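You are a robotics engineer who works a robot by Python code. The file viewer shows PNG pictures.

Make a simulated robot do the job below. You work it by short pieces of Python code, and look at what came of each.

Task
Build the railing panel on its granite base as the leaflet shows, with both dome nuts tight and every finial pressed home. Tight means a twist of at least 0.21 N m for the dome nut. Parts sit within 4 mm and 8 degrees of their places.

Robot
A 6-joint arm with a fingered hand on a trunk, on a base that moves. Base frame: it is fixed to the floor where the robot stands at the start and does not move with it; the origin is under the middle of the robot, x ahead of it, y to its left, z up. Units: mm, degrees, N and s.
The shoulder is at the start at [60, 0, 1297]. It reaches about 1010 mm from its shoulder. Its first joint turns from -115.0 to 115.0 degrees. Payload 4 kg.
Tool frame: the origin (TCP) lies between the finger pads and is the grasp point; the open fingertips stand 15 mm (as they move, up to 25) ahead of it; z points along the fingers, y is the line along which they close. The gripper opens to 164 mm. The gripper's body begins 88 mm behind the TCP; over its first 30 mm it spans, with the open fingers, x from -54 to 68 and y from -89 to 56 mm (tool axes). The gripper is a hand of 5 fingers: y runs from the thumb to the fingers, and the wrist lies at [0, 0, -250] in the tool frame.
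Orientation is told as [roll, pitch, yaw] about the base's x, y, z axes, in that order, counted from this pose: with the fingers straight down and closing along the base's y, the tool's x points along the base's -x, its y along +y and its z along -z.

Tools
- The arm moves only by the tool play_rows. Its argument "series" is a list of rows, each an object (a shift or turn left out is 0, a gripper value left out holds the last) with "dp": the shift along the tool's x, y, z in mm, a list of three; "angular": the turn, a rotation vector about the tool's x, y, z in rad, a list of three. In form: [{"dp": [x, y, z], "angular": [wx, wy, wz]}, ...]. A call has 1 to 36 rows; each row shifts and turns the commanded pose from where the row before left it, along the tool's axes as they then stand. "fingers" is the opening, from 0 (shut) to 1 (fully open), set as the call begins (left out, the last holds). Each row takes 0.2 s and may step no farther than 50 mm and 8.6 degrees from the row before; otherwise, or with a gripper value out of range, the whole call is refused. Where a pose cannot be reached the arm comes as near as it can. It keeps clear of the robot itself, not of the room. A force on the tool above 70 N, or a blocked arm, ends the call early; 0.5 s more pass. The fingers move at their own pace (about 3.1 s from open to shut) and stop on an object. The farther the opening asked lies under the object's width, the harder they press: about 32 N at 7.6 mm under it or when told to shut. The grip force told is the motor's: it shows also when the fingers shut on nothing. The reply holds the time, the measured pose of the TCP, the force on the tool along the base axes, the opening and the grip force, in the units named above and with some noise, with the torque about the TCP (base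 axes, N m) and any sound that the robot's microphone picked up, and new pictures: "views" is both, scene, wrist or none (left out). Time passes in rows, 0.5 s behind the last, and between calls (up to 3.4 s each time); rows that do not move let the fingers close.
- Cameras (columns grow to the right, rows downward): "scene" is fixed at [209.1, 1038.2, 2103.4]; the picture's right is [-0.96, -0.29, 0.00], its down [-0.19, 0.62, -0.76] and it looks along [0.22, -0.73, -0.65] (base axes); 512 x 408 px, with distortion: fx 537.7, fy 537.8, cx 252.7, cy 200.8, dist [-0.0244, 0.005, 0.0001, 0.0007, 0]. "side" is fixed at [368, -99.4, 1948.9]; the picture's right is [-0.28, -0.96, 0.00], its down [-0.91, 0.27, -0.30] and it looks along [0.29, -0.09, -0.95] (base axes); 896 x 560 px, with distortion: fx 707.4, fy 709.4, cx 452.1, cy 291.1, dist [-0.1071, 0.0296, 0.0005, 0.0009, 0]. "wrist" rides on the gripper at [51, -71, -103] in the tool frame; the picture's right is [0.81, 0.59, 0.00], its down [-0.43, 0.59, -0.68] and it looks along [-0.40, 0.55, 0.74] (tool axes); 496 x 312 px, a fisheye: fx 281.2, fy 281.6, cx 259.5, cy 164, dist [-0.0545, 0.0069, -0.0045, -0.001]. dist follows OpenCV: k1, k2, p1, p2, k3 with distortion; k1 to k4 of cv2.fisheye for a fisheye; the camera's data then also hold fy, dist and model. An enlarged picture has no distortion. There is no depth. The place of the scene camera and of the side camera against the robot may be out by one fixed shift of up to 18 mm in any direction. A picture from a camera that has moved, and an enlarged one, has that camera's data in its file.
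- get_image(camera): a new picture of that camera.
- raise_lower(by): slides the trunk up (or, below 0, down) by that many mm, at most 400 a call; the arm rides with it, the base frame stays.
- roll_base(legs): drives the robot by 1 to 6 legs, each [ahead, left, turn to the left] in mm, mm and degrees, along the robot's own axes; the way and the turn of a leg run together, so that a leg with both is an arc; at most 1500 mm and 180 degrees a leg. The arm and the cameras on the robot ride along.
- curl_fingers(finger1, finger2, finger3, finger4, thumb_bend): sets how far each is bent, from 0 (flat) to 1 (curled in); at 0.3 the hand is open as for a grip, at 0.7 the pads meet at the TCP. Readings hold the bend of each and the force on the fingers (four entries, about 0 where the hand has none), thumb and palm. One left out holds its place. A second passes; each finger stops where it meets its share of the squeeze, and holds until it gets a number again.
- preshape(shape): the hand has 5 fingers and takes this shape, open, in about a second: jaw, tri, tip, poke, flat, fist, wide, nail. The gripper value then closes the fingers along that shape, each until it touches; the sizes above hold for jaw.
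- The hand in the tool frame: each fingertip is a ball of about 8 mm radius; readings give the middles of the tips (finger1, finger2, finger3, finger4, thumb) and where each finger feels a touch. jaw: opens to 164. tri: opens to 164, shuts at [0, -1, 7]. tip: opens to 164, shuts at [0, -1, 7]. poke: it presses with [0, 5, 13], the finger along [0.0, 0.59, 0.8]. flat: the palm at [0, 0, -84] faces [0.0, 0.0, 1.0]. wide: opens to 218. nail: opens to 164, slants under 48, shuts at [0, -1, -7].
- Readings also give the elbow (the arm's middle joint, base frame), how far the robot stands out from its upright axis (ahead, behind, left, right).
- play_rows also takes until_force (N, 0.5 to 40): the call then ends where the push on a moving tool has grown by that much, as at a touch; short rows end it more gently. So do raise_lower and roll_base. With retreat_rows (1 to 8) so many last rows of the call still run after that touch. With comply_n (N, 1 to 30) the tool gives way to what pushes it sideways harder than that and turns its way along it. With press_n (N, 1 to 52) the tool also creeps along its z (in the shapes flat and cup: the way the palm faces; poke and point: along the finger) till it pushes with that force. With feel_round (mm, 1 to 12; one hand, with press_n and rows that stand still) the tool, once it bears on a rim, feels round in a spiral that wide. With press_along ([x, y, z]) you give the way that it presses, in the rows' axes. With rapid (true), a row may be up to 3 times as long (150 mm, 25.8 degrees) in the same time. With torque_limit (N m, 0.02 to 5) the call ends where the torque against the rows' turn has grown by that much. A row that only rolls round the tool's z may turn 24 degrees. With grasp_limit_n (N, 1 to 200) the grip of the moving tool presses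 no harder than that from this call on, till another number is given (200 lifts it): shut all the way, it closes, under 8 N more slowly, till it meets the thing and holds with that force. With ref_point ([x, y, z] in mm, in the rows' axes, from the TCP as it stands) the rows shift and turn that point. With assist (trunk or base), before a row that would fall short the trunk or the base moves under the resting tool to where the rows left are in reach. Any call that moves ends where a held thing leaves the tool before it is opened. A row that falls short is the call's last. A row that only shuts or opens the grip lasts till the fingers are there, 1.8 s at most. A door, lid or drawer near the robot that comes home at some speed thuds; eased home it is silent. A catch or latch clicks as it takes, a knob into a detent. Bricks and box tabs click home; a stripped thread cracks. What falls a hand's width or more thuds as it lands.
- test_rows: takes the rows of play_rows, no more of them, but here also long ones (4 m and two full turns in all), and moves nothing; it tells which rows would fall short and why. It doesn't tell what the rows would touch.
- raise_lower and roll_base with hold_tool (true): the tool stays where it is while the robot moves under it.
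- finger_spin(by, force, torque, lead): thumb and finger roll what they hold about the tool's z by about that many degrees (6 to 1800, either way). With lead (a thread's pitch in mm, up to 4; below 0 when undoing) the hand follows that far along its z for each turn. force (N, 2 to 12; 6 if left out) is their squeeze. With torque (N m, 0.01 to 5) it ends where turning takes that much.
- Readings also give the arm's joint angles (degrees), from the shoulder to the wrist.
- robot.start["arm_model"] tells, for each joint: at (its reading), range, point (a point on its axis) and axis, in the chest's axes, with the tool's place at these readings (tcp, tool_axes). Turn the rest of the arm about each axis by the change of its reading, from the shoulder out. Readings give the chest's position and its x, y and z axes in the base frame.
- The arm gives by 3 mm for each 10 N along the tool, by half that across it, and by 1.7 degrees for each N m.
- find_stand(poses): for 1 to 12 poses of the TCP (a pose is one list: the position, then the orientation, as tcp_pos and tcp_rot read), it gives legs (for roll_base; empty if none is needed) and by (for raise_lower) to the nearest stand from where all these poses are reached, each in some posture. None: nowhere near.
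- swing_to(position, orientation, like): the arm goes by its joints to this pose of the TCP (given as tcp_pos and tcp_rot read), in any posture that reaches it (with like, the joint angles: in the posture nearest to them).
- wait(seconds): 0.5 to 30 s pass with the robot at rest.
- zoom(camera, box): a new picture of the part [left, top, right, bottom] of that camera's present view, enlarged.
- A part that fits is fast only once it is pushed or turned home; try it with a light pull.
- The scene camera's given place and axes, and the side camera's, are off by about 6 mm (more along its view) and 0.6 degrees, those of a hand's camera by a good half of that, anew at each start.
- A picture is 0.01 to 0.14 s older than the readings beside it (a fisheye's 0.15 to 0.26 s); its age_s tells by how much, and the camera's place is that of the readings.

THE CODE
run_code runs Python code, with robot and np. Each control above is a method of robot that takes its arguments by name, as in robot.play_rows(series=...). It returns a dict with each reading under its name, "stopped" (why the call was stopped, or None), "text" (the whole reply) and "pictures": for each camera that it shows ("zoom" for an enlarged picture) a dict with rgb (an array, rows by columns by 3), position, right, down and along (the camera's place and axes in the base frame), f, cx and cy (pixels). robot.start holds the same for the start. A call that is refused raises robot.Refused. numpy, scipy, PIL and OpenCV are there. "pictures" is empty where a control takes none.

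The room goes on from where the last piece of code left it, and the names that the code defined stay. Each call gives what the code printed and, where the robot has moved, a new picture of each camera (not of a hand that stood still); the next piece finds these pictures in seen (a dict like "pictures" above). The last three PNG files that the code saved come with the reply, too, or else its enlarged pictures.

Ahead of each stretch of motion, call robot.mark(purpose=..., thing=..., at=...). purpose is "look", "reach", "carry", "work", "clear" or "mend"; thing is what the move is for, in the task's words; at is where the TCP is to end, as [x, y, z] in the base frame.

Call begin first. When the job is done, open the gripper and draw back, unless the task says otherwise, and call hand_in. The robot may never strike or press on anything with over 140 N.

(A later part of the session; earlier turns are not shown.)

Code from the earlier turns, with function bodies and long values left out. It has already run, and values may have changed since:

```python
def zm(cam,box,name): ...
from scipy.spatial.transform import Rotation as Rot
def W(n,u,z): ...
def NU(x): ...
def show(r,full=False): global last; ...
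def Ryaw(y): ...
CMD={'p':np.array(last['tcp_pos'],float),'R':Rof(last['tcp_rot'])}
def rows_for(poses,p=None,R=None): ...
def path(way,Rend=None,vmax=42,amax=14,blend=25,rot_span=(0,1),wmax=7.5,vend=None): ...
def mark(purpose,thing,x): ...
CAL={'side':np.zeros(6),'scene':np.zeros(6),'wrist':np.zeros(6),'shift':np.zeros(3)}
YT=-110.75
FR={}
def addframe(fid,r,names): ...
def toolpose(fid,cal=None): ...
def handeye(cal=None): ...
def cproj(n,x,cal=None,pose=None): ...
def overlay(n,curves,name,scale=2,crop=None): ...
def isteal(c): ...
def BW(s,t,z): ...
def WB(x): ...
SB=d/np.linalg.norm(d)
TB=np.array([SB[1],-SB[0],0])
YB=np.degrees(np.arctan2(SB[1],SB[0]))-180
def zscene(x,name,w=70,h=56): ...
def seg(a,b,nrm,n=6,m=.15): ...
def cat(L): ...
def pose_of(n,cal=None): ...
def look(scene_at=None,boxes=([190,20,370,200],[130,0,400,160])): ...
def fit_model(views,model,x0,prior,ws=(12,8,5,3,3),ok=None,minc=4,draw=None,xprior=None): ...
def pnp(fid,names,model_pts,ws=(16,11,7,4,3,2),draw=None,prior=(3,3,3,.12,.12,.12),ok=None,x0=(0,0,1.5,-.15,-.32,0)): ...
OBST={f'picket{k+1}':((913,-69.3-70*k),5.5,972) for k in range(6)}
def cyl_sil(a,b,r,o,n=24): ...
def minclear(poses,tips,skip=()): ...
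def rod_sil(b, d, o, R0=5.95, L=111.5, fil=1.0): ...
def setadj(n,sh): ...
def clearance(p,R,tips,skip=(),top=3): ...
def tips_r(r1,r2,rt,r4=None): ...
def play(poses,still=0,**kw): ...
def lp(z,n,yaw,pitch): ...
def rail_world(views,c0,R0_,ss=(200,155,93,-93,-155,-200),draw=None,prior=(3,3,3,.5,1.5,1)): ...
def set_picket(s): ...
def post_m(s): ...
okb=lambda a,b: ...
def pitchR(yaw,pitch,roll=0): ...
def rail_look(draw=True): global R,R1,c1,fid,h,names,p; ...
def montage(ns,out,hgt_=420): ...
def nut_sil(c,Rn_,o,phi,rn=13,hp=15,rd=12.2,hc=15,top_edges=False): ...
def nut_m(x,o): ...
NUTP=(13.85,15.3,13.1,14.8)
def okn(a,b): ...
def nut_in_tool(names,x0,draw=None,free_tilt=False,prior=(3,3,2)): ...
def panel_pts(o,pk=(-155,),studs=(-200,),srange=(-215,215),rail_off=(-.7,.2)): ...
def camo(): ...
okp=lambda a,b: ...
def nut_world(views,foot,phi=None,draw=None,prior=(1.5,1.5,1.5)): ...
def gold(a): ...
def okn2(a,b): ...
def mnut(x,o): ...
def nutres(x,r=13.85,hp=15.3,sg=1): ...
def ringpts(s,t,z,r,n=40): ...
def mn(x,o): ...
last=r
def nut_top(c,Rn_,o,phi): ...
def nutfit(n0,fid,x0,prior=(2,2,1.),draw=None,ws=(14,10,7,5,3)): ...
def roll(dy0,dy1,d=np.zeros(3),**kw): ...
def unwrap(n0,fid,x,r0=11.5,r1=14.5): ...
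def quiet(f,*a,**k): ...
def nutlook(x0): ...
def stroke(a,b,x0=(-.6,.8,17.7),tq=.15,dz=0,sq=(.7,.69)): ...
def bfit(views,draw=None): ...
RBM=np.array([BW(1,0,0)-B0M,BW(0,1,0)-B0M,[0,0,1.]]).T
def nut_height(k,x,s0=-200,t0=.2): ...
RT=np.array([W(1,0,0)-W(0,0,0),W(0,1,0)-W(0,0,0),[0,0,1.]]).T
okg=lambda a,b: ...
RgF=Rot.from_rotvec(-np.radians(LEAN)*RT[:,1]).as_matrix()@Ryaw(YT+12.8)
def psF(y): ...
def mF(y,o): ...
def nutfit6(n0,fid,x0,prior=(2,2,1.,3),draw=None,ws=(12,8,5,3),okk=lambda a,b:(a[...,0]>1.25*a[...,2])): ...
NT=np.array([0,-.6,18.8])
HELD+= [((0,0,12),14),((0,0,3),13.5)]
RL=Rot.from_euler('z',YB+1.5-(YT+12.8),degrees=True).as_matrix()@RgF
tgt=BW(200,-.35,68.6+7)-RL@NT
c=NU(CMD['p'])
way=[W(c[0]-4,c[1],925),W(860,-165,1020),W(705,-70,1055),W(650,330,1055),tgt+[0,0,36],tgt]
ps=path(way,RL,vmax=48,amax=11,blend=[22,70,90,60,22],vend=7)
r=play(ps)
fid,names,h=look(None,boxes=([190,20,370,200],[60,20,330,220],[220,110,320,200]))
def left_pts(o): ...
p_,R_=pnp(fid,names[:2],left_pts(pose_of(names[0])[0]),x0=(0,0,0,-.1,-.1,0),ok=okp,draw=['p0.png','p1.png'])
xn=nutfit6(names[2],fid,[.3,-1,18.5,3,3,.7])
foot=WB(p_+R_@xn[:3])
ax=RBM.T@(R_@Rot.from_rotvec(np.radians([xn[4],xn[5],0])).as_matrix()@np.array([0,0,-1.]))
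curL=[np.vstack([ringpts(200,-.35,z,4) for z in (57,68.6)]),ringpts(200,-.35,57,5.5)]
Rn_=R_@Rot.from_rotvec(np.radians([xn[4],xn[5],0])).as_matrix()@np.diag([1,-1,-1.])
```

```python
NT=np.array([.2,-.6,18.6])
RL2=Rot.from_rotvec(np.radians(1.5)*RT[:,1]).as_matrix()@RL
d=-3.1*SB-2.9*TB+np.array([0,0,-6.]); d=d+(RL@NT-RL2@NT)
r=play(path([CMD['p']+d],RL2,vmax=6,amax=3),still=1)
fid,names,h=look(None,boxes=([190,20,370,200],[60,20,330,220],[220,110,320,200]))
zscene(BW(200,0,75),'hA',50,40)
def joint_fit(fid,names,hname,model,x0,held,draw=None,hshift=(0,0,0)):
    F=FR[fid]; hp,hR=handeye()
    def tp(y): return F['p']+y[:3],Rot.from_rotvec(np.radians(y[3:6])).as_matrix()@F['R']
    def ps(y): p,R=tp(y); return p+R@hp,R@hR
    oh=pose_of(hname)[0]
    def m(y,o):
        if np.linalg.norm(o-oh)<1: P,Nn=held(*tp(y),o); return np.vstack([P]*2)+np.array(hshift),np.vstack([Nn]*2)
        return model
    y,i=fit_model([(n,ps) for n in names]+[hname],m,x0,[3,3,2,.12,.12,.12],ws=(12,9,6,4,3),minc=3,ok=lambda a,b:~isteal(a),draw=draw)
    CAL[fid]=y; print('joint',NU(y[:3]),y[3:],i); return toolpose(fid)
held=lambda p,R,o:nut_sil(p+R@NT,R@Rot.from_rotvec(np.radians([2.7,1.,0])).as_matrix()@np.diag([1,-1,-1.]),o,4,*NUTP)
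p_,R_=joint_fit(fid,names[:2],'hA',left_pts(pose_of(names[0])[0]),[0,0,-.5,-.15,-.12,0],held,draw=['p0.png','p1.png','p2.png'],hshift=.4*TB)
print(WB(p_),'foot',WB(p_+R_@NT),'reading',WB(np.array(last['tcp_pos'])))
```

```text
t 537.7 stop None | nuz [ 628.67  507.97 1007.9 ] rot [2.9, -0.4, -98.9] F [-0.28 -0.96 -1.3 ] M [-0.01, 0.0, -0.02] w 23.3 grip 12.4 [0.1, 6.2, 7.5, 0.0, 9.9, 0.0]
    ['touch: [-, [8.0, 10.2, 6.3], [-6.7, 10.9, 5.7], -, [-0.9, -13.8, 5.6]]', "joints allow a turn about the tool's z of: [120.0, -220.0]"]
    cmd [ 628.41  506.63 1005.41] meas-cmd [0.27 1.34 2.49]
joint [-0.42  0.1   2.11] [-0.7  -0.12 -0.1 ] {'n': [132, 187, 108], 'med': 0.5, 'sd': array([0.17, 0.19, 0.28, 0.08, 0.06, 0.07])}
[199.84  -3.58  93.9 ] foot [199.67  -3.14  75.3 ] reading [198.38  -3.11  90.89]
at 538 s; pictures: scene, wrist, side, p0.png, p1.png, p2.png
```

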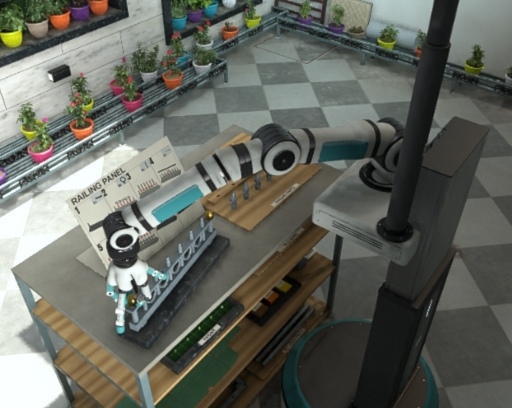

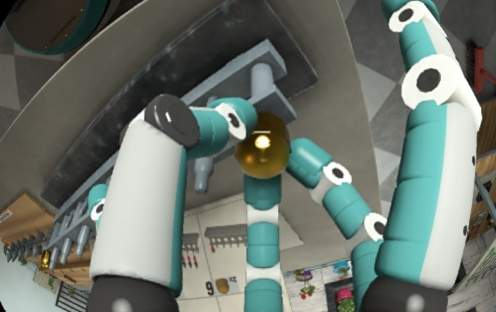

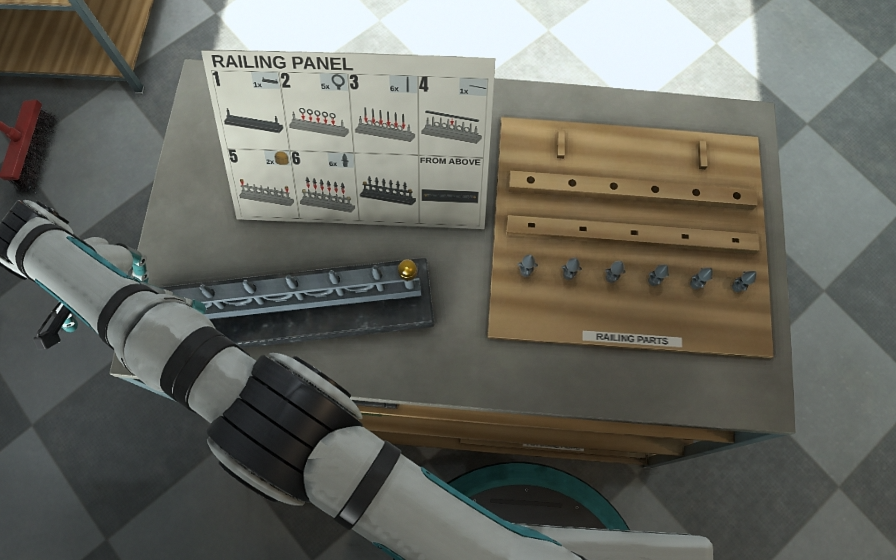

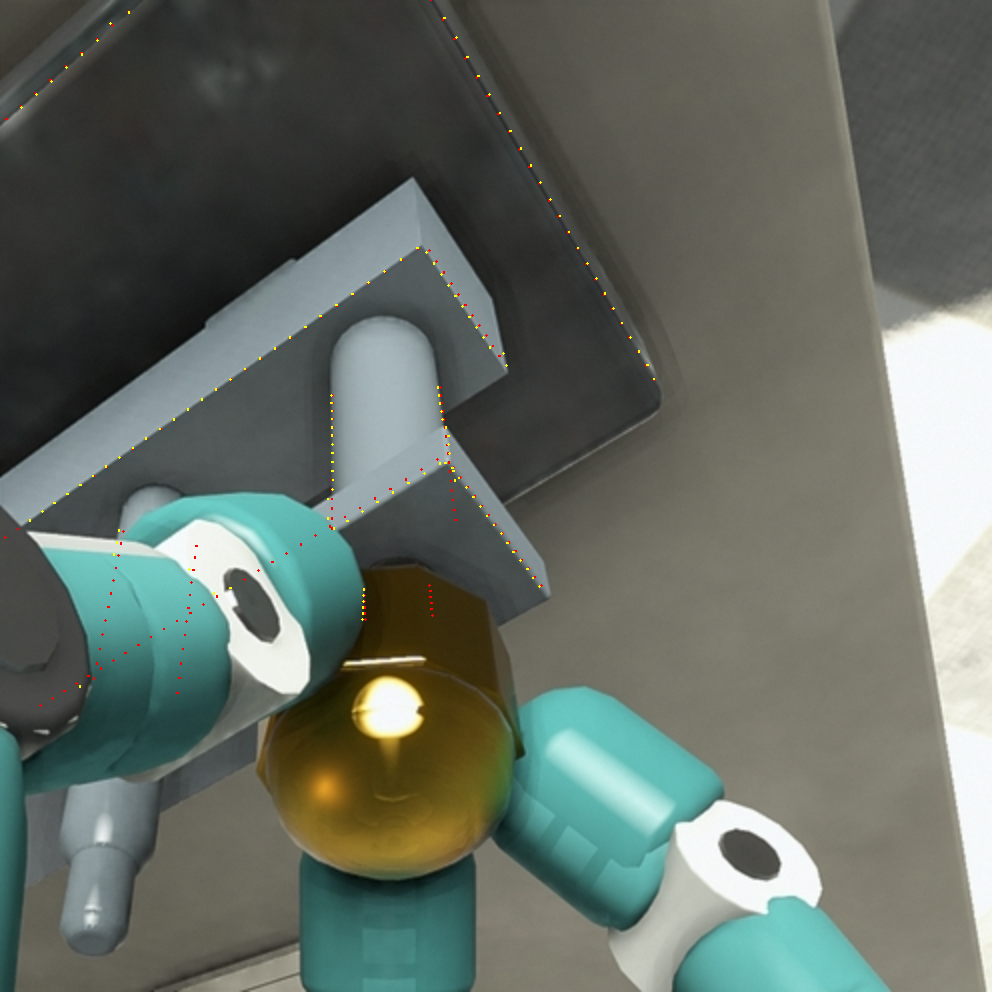

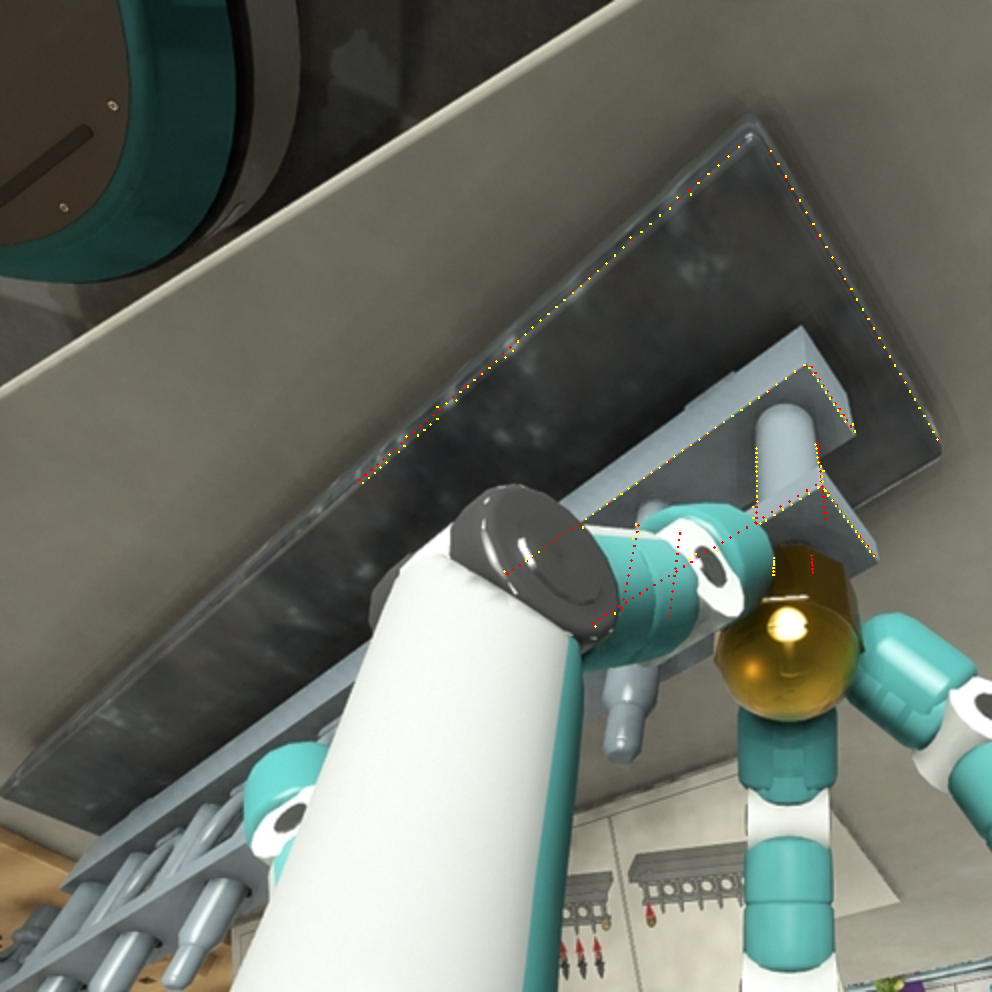

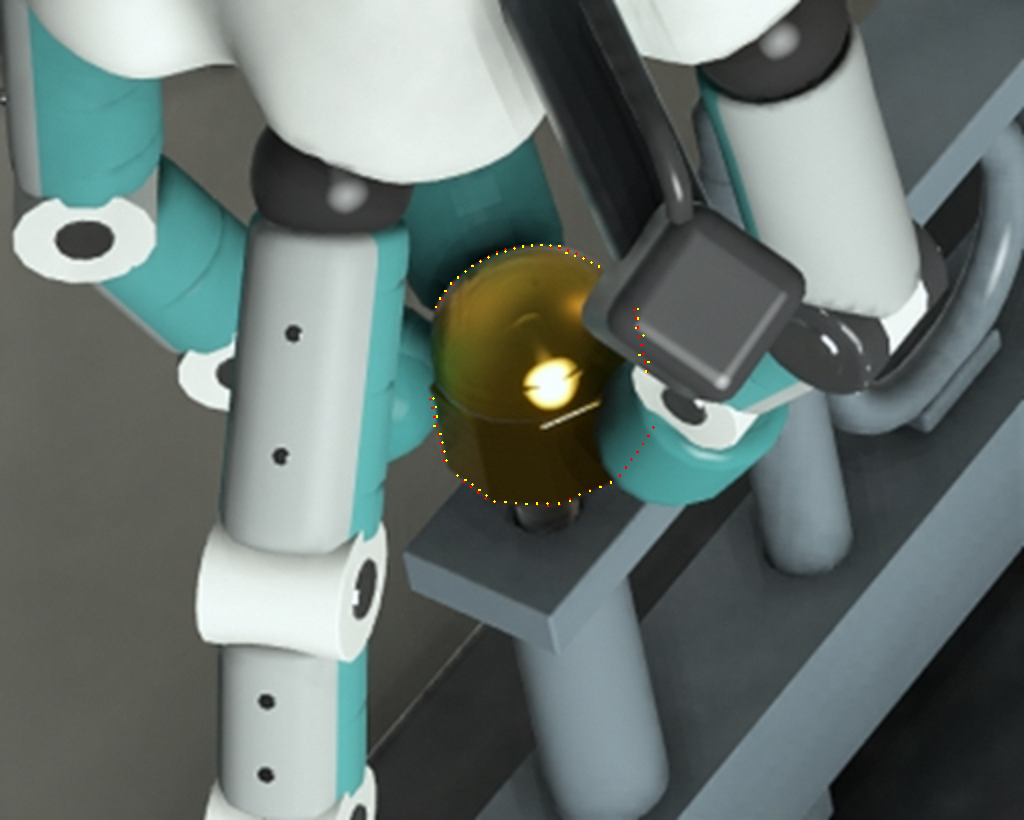

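```python
zm('wrist',[160,130,250,220],'wP'); zm('wrist',[20,190,120,290],'wQ'); 
F0=FR[fid]
import copy
fid2='f163b'; quiet(addframe,fid2,last,[names[0],names[1],'wP','wQ'])
def tips_pts(o,pk):
    up=np.array([0,0,1.]); L=[]
    for s in pk:
        P,Nn=rod_sil(BW(s,0,89.4)-112*up,up,o,L=112); L.append((P[105:],Nn[105:])); L.append(cyl_sil(BW(s,0,60),BW(s,0,73),5.95,o,n=10))
    return cat(L)
o=pose_of(names[0])[0]
ds,dt=-.7,.2
mod=cat([left_pts(o),tips_pts(o,(155,155,31,-31,-93,-155))])
for x0 in ([0,0,0,-.15,-.12,0],[-1,1,2,-.15,-.12,0],[1.3,-.7,-2,-.15,-.12,0]):
    p_,R_=pnp(fid2,[names[0],names[1],'wP','wQ'],mod,x0=x0,prior=(3,3,3,.2,.2,.2),ok=okp,draw=['p0.png','p1.png','p2.png','p3.png']); print(WB(p_),'foot',WB(p_+R_@NT))
```

```text
f163b pnp d [ 0.43 -0.48 -0.52] [-0.56 -0.28  0.05] [196, 294, 77, 121] 0.33 [0.05 0.06 0.06]
[199.11  -2.85  91.28] foot [199.    -2.36  72.67]
f163b pnp d [ 0.43 -0.48 -0.51] [-0.56 -0.28  0.05] [196, 294, 77, 121] 0.33 [0.05 0.06 0.06]
[199.12  -2.85  91.28] foot [199.    -2.37  72.68]
f163b pnp d [ 0.43 -0.48 -0.52] [-0.56 -0.28  0.05] [196, 294, 77, 121] 0.33 [0.05 0.06 0.06]
[199.11  -2.85  91.28] foot [199.    -2.37  72.67]
at 538 s; pictures: p1.png, p2.png, p3.png
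```

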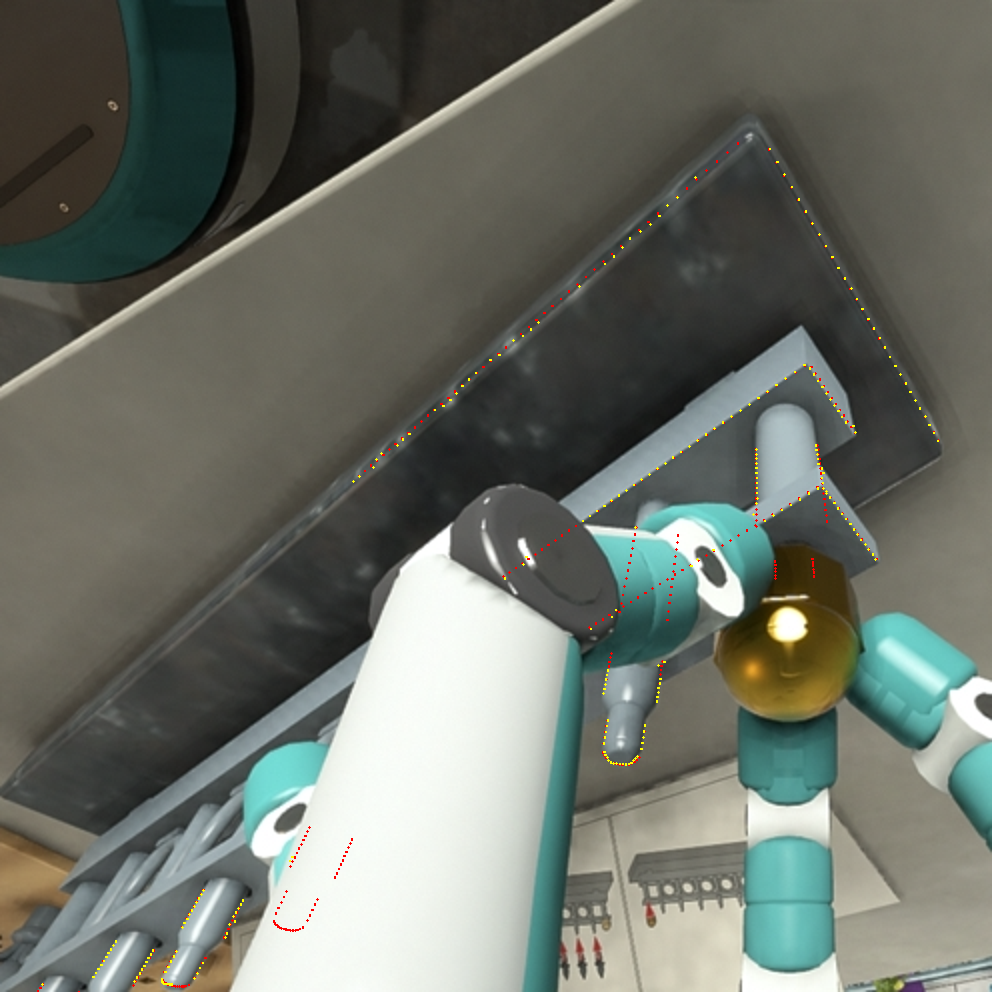

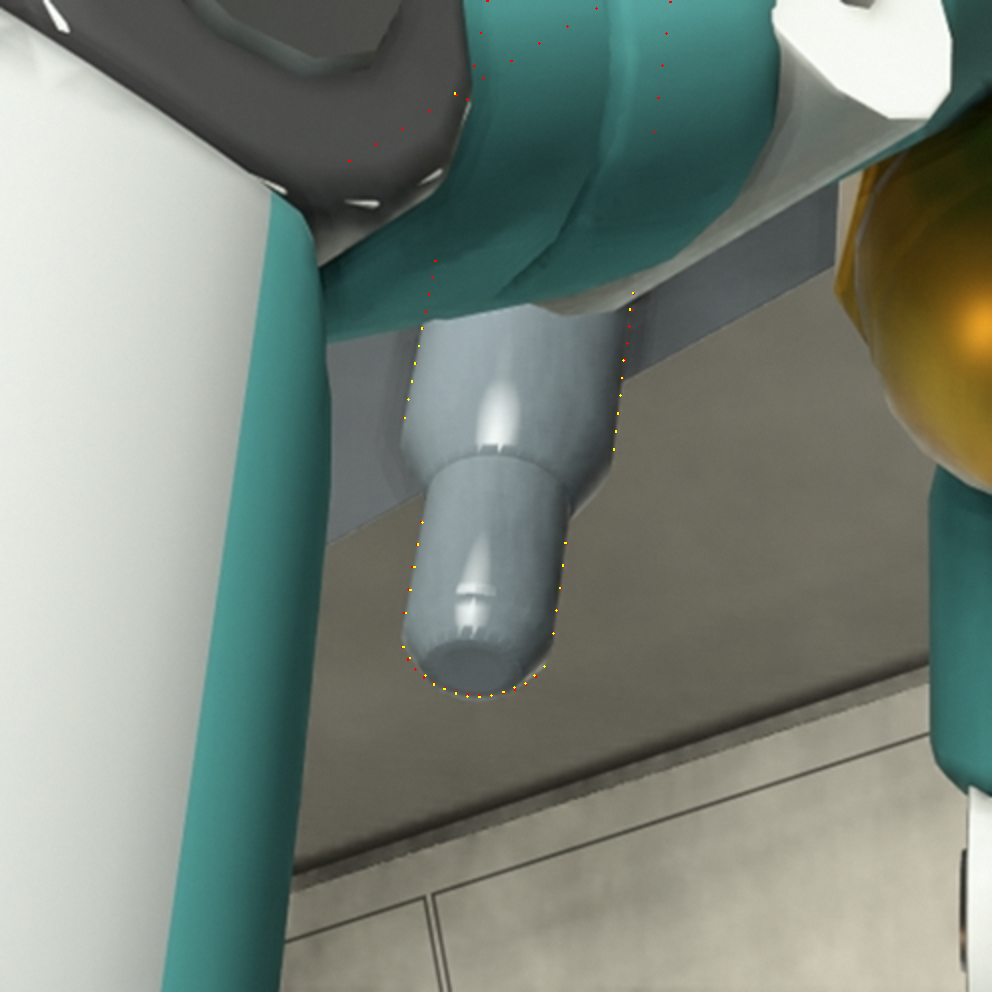

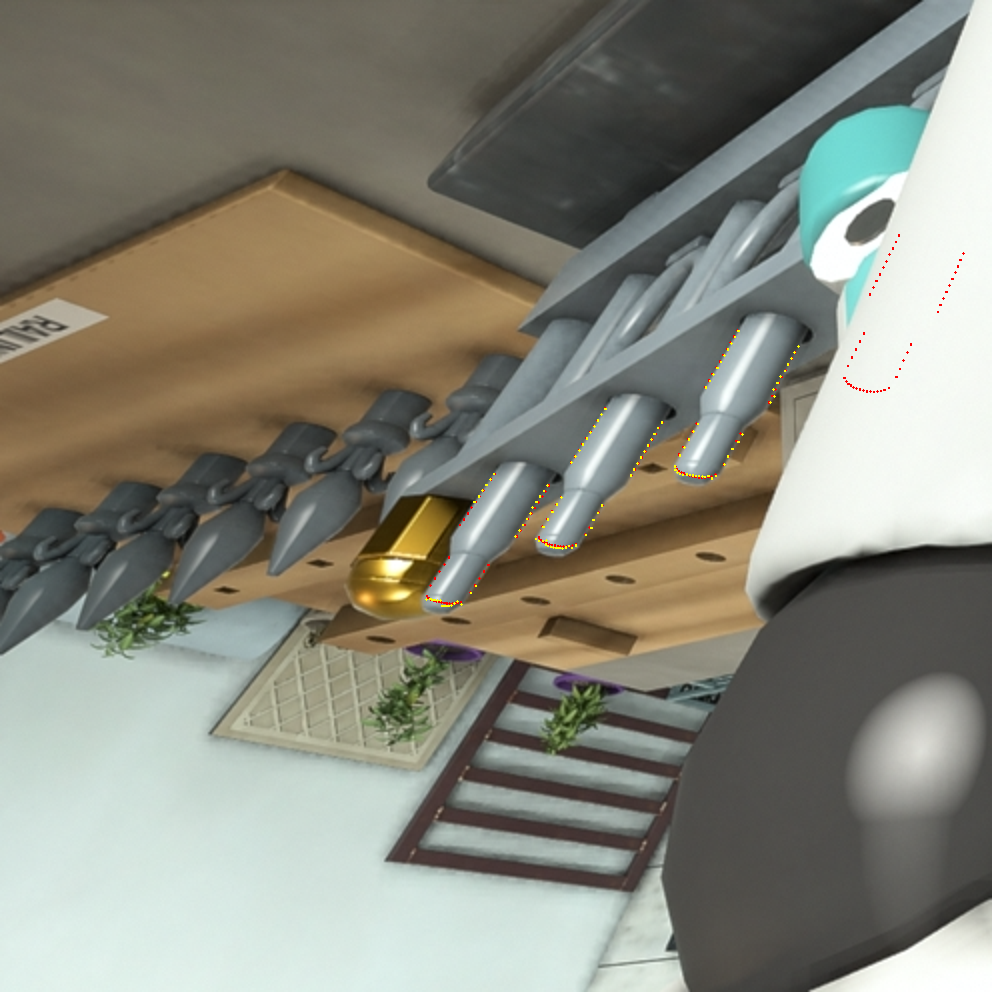

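```python
p0=CMD['p'].copy(); d=1.2*SB+2.1*TB
poses=[(p0+d*.7+[0,0,-.7],CMD['R']),(p0+d+[0,0,-1.8],CMD['R'])]+[(p0+d+[0,0,-z],CMD['R']) for z in (3.2,4.7,6.2,7.7,9.2,10.7,12,13)]
r=play(poses,until_force=3.5); print(r['text'][:420])
fid,names,h=look(None,boxes=([190,20,370,200],[60,20,330,220],[160,130,250,220],[220,110,320,200]))
o=pose_of(names[0])[0]; mod=cat([left_pts(o),tips_pts(o,(155,155))])
p_,R_=pnp(fid,names[:3],mod,x0=[0,0,0,-.4,-.25,0],prior=(3,3,2,.15,.15,.15),ok=okp); print(WB(p_),'foot',WB(p_+R_@NT),'reading',WB(np.array(last['tcp_pos'])))
zscene(BW(200,0,75),'hA',50,40)
```

```text
t 540.0 stop None | nuz [632.54 509.32 995.1 ] rot [2.9, -0.5, -98.9] F [-1.5  -1.42 -0.7 ] M [-0.02, -0.01, -0.03] w 23.3 grip 11.8 [0.1, 5.9, 7.4, 0.0, 10.1, 0.0]
    ['touch: [-, [7.4, 10.3, 5.9], [-7.1, 11.5, 6.0], -, [-1.2, -13.9, 6.4]]', "joints allow a turn about the tool's z of: [120.0, -220.0]"]
    cmd [630.25 508.2  992.41] meas-cmd [2.3  1.12 2.69]
time_s: 540.0
tcp_pos: [771.3, 254.2, 995.1]
tcp_rot: [2.9, -0.5, -98.9]
wrist_force: [-1.9, -0.8, -0.7]
moment: [-0.02, -0.01, -0.03]
width: 23.3
finger_force: 11.8
shape: tip
bend: [0.28, 0.66, 0.65, 0.17, 0.64]
finger forces: [0.1, 5.9, 7.4, 0.0, 10.1, 0.0]
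fingertips: [[90.1, -28.9, 4.6], [9.6, 13.4, 5.1], [-11.2, 14.8, 5.2], [-100.2, -32.7, 0.8], [-0.6, -19.3, 5.8]]
touch: [-, [7.4, 10.3, 5.9], [-7.1, 11.5, 6.0]
f164 pnp d [-0.27  0.9   0.28] [-0.69 -0.35 -0.02] [153, 211, 78] 0.29 [0.07 0.09 0.07]
[200.95  -0.29  80.02] foot [200.8    0.22  61.42] reading [198.99   0.95  78.09]
at 540 s; pictures: scene, wrist, side, w164_2.png, w164_3.png, hA.png
```

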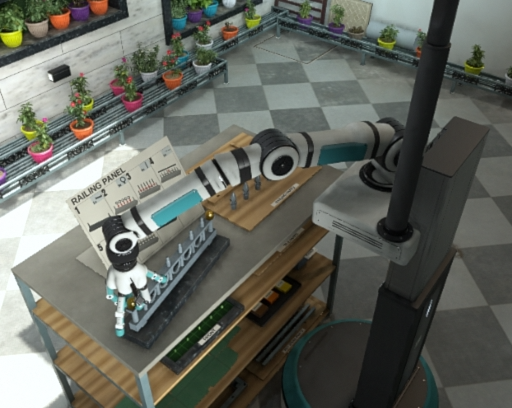

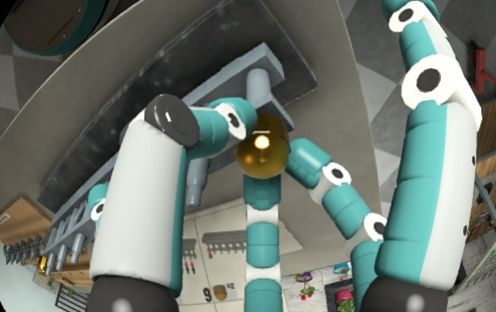

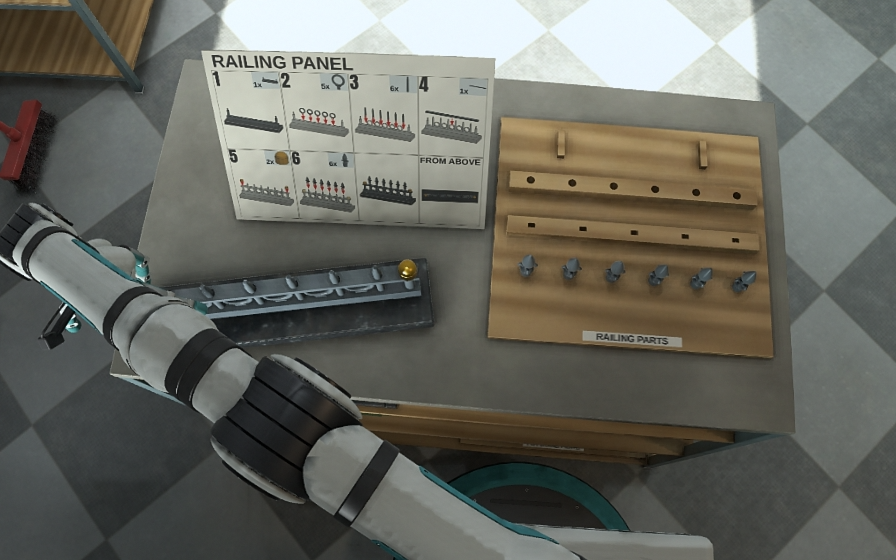

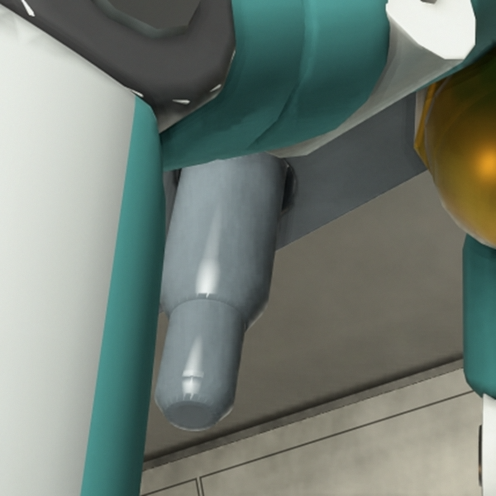

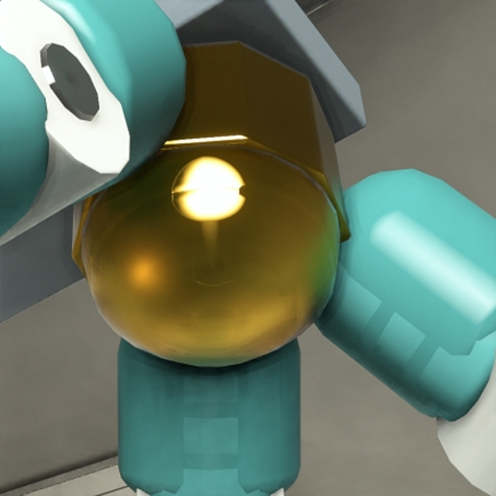

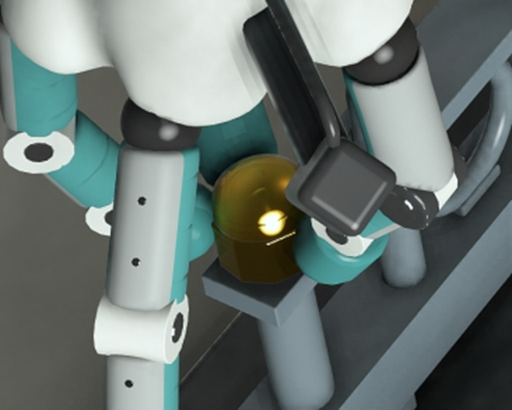

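```python
p0=CMD['p'].copy(); d=-.5*SB-.6*TB
poses=[(p0+d*min(1,z/2)+[0,0,-z],CMD['R']) for z in (1,2,3,4,5)]
pc_=CMD['p'].copy(); off=np.array(last['tcp_pos'])-CMD['p']
r=play(poses,until_force=3); print(r['text'][:420])
if r['stopped']: CMD['p']=CMD['p']-off
fid,names,h=look(None,boxes=([190,20,370,200],[60,20,330,220],[160,130,250,220],[220,110,320,200]))
o=pose_of(names[0])[0]; mod=cat([left_pts(o),tips_pts(o,(155,155))])
p_,R_=pnp(fid,names[:3],mod,x0=[0,0,0,-.5,-.3,0],prior=(3,3,2,.15,.15,.15),ok=okp); print(WB(p_),'foot',WB(p_+R_@NT),'reading',WB(np.array(last['tcp_pos'])))
xn=nutfit6(names[3],fid,[.3,-1,18.5,3,3,.7]); print(WB(p_+R_@xn[:3]))
```

```text
t 541.2 stop stopped in row 3: the force on the tool changed by as much as was asked; the commanded pose now lies on the row's line, as far along as the tool got | nuz [632.06 509.46 995.1 ] rot [2.9, -0.5, -98.9] F [ 1.02 -2.71 -0.9 ] M [-0.01, -0.02, 0.02] w 23.2 grip 12.0 [0.0, 6.4, 8.3, 0.1, 9.6, 0.0]
    ['touch: [-, [6.8, 9.9, 6.7], [-7.5, 12.7, 6.0], -, [-1.2, -14.2, 6.2]]', "joints allow a turn about the tool's z of: [120.0, -220.0]", "stopped in row 3: the force on the tool changed by as much as was asked; the commanded pose now lies on the row's line, as far along as the tool got"]
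    cmd [632.06 509.46 995.1 ] meas-cmd [0. 0. 0.]
time_s: 541.2
tcp_pos: [770.9, 254.5, 995.1]
tcp_rot: [2.9, -0.5, -98.9]
wrist_force: [0.0, -2.9, -0.9]
moment: [-0.01, -0.02, 0.02]
width: 23.2
finger_force: 12.0
shape: tip
bend: [0.28, 0.65, 0.65, 0.17, 0.64]
finger forces: [0.0, 6.4, 8.3, 0.1, 9.6, 0.0]
fingertips: [[90.1, -28.9, 4.6], [10.3, 14.7, 6.5], [-11.2, 14.8, 5.2], [-100.2, -32.7, 0.8], [-0.6, -19.3, 5.8]]
touch: [-, [6.8, 9.9, 6.7], [-7.5, 12.7, 6.0], -
f165 pnp d [-0.26  0.41 -0.53] [-0.69 -0.36 -0.02] [148, 218, 86] 0.25 [0.07 0.09 0.06]
[200.67  -0.8   79.19] foot [200.51  -0.29  60.59] reading [199.21   0.5   78.09]
nut in tool [-0.1  -0.44 18.48  4.22  2.57  0.94] {'n': [33], 'med': 0.19, 'sd': array([0.07, 0.15, 0.33, 0.84, 1.09, 0.82])}
[200.22  -0.13  60.72]
at 541 s; pictures: scene, wrist, side, w165_1.png, w165_2.png, w165_3.png
```

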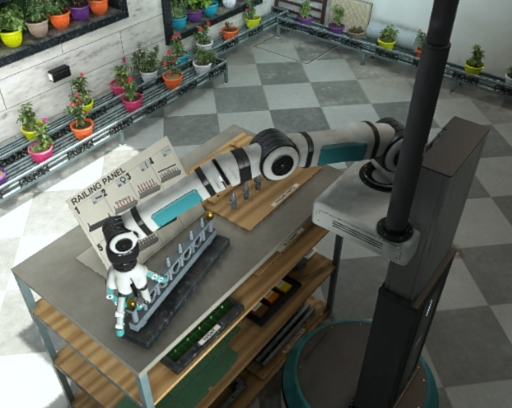

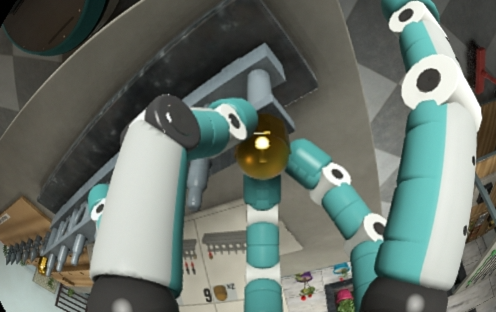

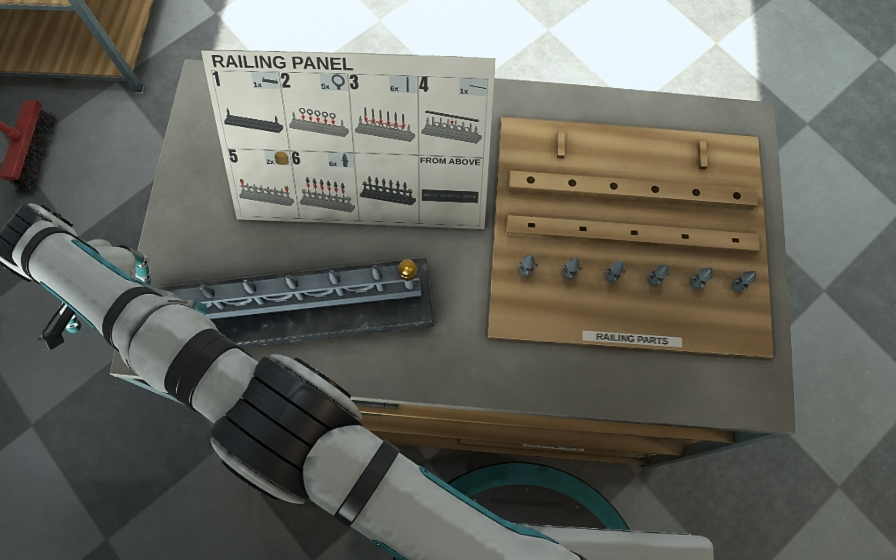

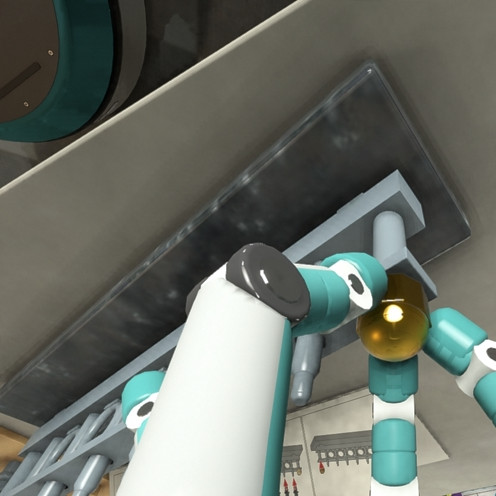

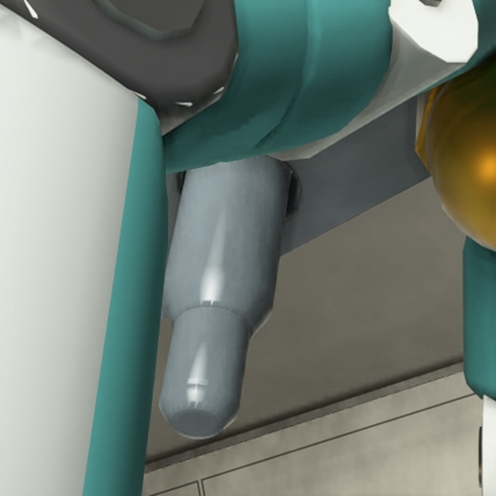

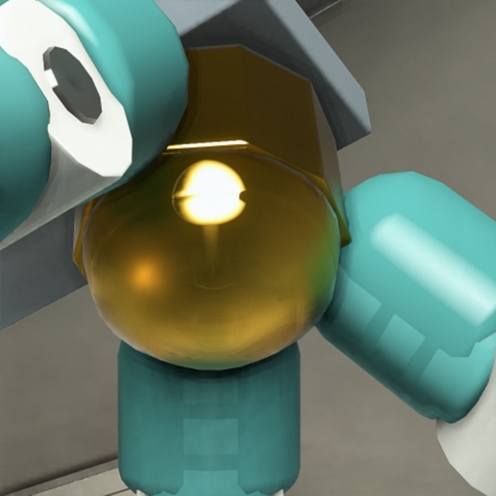

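```python
HELD.clear()
p0=CMD['p'].copy(); R0_=CMD['R'].copy(); piv=p0+R0_@np.array([-.1,-1.0,12])
def about(a,dz): Rz=Rot.from_euler('z',a,degrees=True).as_matrix(); return (piv+Rz@(p0-piv)+[0,0,dz],Rz@R0_)
ps=[about(-a,-.8*min(1,a/10)) for a in (4,11,18,24,27)]
for p,R in ps[-2:]: print(clearance(p+(p_-p0),R,tips_r(100,21,21),skip=('postL',)))
mark('work','dome nut',CMD['p']+[0,0,-3])
r=play(ps,torque_limit=.15); print(r['fingertips'])
fid,names,h=look(None,boxes=([190,20,370,200],[60,20,330,220],[160,130,250,220],[220,110,320,200]))
o=pose_of(names[0])[0]; mod=cat([left_pts(o),tips_pts(o,(155,155))])
p_,R_=pnp(fid,names[:3],mod,x0=[0,0,0,-.5,-.3,0],prior=(3,3,2,.15,.15,.15),ok=okp); print(WB(p_),'reading',WB(np.array(last['tcp_pos'])),'cmd',WB(CMD['p']))
xn=nutfit6(names[3],fid,[.3,-1,18.5,3,3,.7]); print(WB(p_+R_@xn[:3]))
```

```text
[('set155', 7.8), ('ring124_3', 42.6), ('ring124_4', 44.9)]
[('set155', 6.0), ('ring124_3', 41.9), ('ring124_4', 44.3)]
t 542.7 stop None | nuz [631.2  510.63 995.9 ] rot [3.1, -0.6, -125.7] F [ 0.97 -3.16  2.3 ] M [-0.04, 0.01, 0.03] w 23.1 grip 11.7 [0.0, 6.6, 8.6, 0.0, 9.2, 0.1]
    ['touch: [-, [7.2, 11.6, 6.0], [-7.4, 12.4, 5.8], -, [-0.6, -13.1, 6.0]]', "joints allow a turn about the tool's z of: [90.0, -250.0]"]
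    cmd [629.87 508.16 991.61] meas-cmd [1.32 2.48 4.29]
[[90.1, -28.9, 4.6], [10.3, 14.7, 6.5], [-11.2, 14.8, 5.2], [-100.2, -32.7, 0.8], [-0.6, -19.3, 5.8]]
f166 pnp d [-1.39  1.29  4.21] [-0.73 -0.28  0.15] [146, 226, 85] 0.29 [0.07 0.1  0.07]
[202.84  -1.75  83.11] reading [200.52  -0.13  78.89] cmd [198.34  -1.89  74.6 ]
nut in tool [-0.12 -0.08 19.02  5.6   3.96  0.93] {'n': [37], 'med': 0.23, 'sd': array([0.07, 0.14, 0.3 , 0.88, 1.06, 0.78])}
[201.93  -0.9   64.12]
at 543 s; pictures: scene, wrist, side, w166_1.png, w166_2.png, w166_3.png
```

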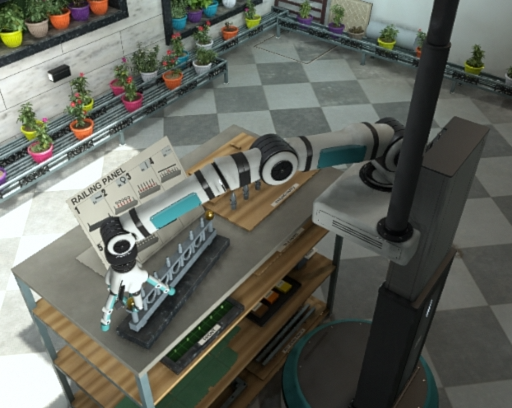

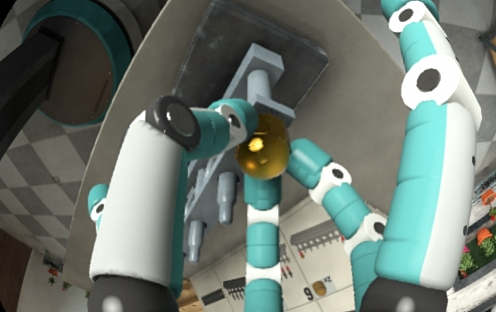

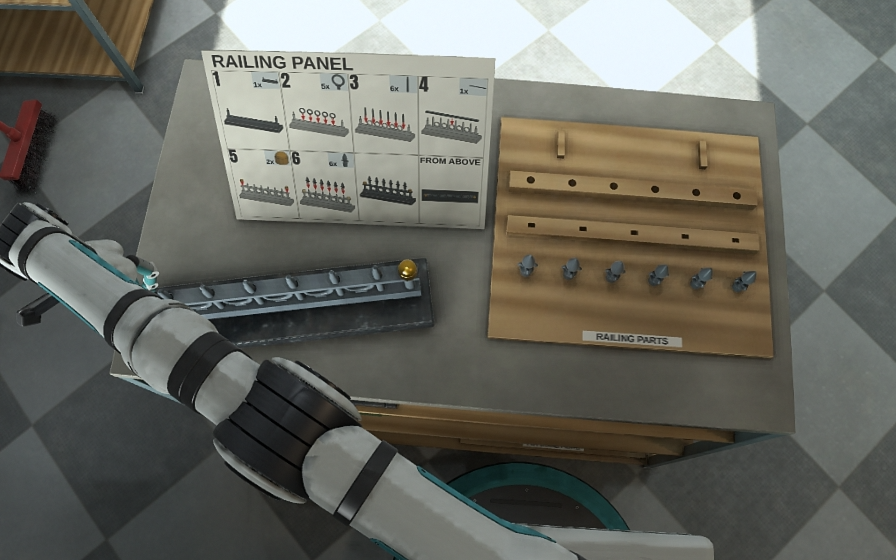

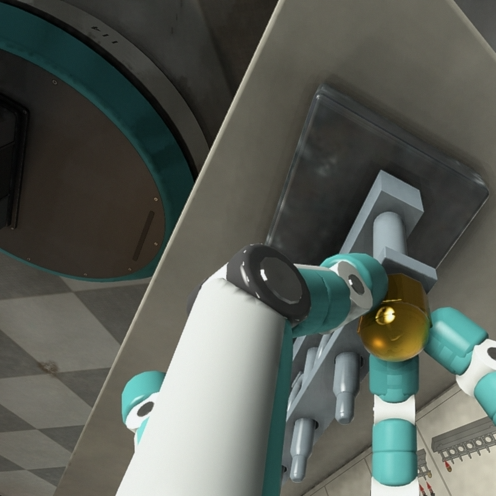

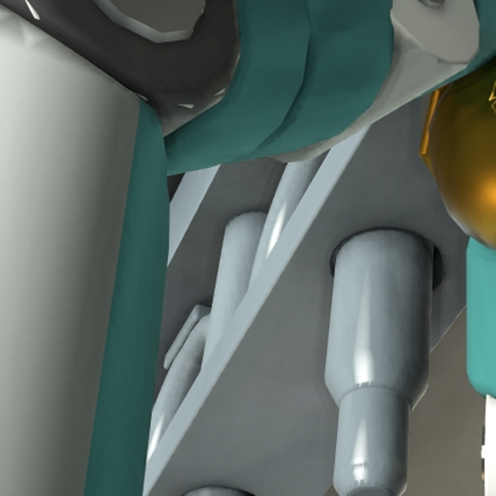

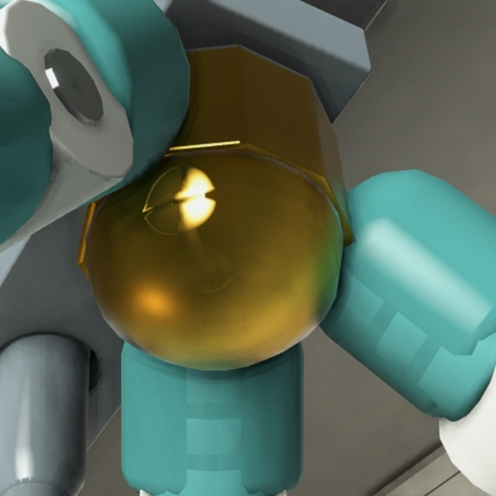

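```python
pcL=BW(200,-.35,77)
for dy in range(-30,215,15): print(dy,clearance(pcL,Ryaw(YB+dy),tips_r(74,26,74,74),skip=('postL',),top=3))
r=robot.curl_fingers(finger1=.38,finger2=.615,finger3=.615,finger4=.38,thumb_bend=.378); show(r); print(r['fingertips'],r['bend'])
# upright, about the pinch centre
p0=CMD['p'].copy(); R0_=CMD['R'].copy(); R1=Ryaw(YB-24)
tgt=p0+R0_@np.array([-.1,-.3,10])-R1@np.array([-.3,.8,10]); tgt[2]=p0[2]-.8
r=play(path([tgt],R1,vmax=3,amax=2),still=2); print(r['fingertips'],r['bend'])
xa,ka=nutlook((-.3,.8,17)); print(xa)
```

```text
-30 [('set155', 2.5), ('ring124_3', 36.2), ('ring124_4', 39.2)]
-15 [('set155', 12.5), ('ring124_2', 35.5), ('ring124_3', 36.3)]
0 [('set155', 18.9), ('ring124_2', 20.5), ('set93', 24.0)]
15 [('set93', 11.5), ('ring124_2', 13.0), ('set155', 13.7)]
30 [('set155', 15.7), ('ring124_2', 15.8), ('set93', 17.2)]
45 [('set155', 23.8), ('ring124_2', 28.6), ('ring124_3', 30.7)]
60 [('set155', 26.4), ('ring124_2', 32.3), ('ring124_3', 33.7)]
75 [('set155', 17.4), ('ring124_2', 18.1), ('set93', 21.9)]
90 [('ring124_2', 13.0), ('set93', 13.5), ('set155', 13.5)]
105 [('set155', 17.0), ('ring124_2', 17.7), ('set93', 21.6)]
120 [('set155', 25.8), ('ring124_2', 31.7), ('ring124_3', 33.2)]
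135 [('set155', 24.4), ('ring124_2', 29.1), ('ring124_3', 31.3)]
150 [('ring124_2', 16.1), ('set155', 16.1), ('set93', 17.5)]
165 [('set93', 11.4), ('ring124_2', 13.0), ('set155', 13.6)]
180 [('set155', 18.4), ('ring124_2', 20.1), ('set93', 23.6)]
195 [('set155', 13.1), ('ring124_2', 34.9), ('ring124_3', 35.8)]
210 [('set155', 3.1), ('ring124_3', 36.4), ('ring124_4', 39.3)]
t 543.9 stop None | nuz [630.78 510.9  994.  ] rot [3.0, -0.5, -125.5] F [-0.35  0.08  0.7 ] M [-0.02, 0.02, 0.04] w 72.3 grip 0.0 [0.0, 0.0, 0.0, 0.1, 0.0, 0.0]
    ['mean force: [-0.06, -1.06, 0.19]']
[[83.7, -27.9, 5.7], [15.5, 19.8, 6.1], [-14.8, 20.0, 7.1], [-101.7, -33.5, -1.2], [0.3, -51.8, 12.3]] [0.31, 0.61, 0.61, 0.15, 0.55]
t 545.0 stop None | nuz [630.58 511.15 994.2 ] rot [0.4, 0.1, -124.1] F [ 0.22 -0.02 -0.5 ] M [0.01, -0.04, 0.02] w 78.2 grip 0.0 [0.0, 0.1, 0.1, 0.1, 0.1, 0.1]
    ['mean force: [0.1, 0.17, -0.09]', "joints allow a turn about the tool's z of: [90.0, -240.0]"]
    cmd [629.31 508.37 990.81] meas-cmd [1.26 2.78 3.39]
[[76.2, -25.0, 7.7], [15.5, 19.8, 6.1], [-14.8, 20.0, 7.1], [-101.7, -33.5, -1.2], [-0.6, -78.4, 7.2]] [0.35, 0.61, 0.61, 0.15, 0.38]
[-1.24  1.5  18.14  4.43]
at 545 s; pictures: scene, wrist, side, w167_0.png
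```

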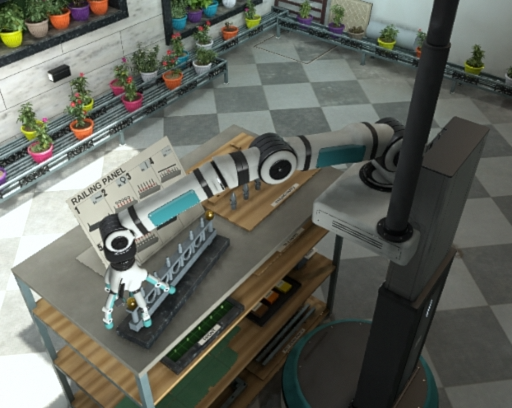

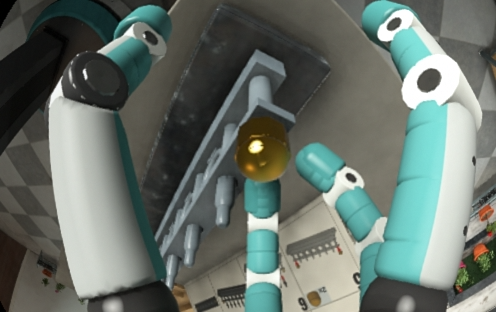

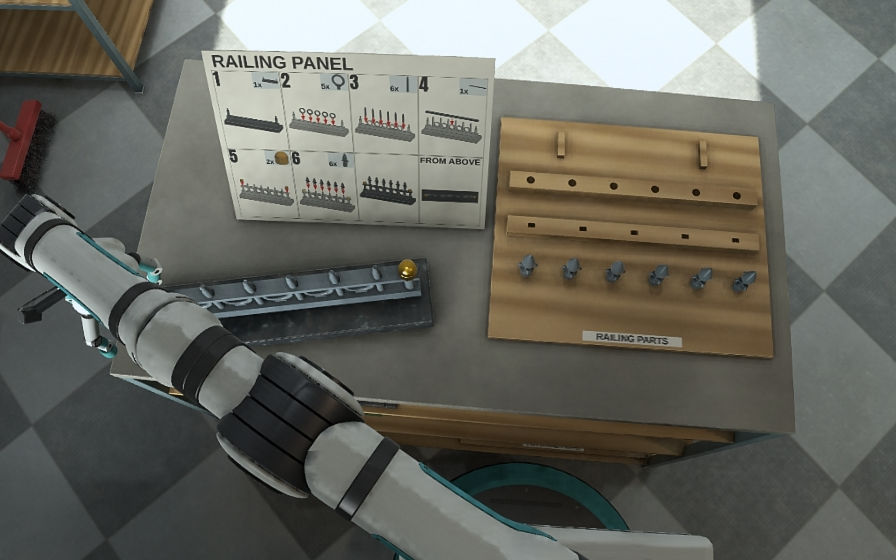

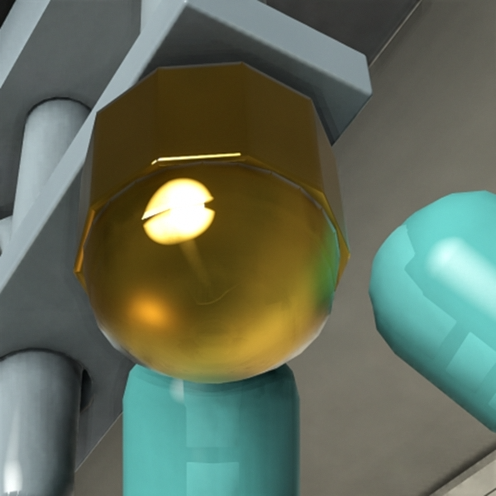

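```python
r=robot.curl_fingers(finger1=.38,finger4=.38); show(r); print(r['fingertips'],r['bend'])
```

```text
t 545.9 stop None | nuz [630.58 511.15 994.2 ] rot [0.4, 0.1, -124.1] F [ 0.13 -0.06  0.6 ] M [0.02, 0.0, 0.01] w 74.8 grip 0.0 [0.1, 0.0, 0.0, 0.1, 0.0, 0.1]
    ['mean force: [-0.17, -0.05, 0.0]']
[[70.7, -23.1, 6.4], [15.5, 19.8, 6.1], [-14.8, 20.0, 7.1], [-101.0, -33.1, -0.2], [-0.2, -78.5, 8.0]] [0.38, 0.61, 0.61, 0.16, 0.38]
at 546 s; pictures: scene, wrist, side
```

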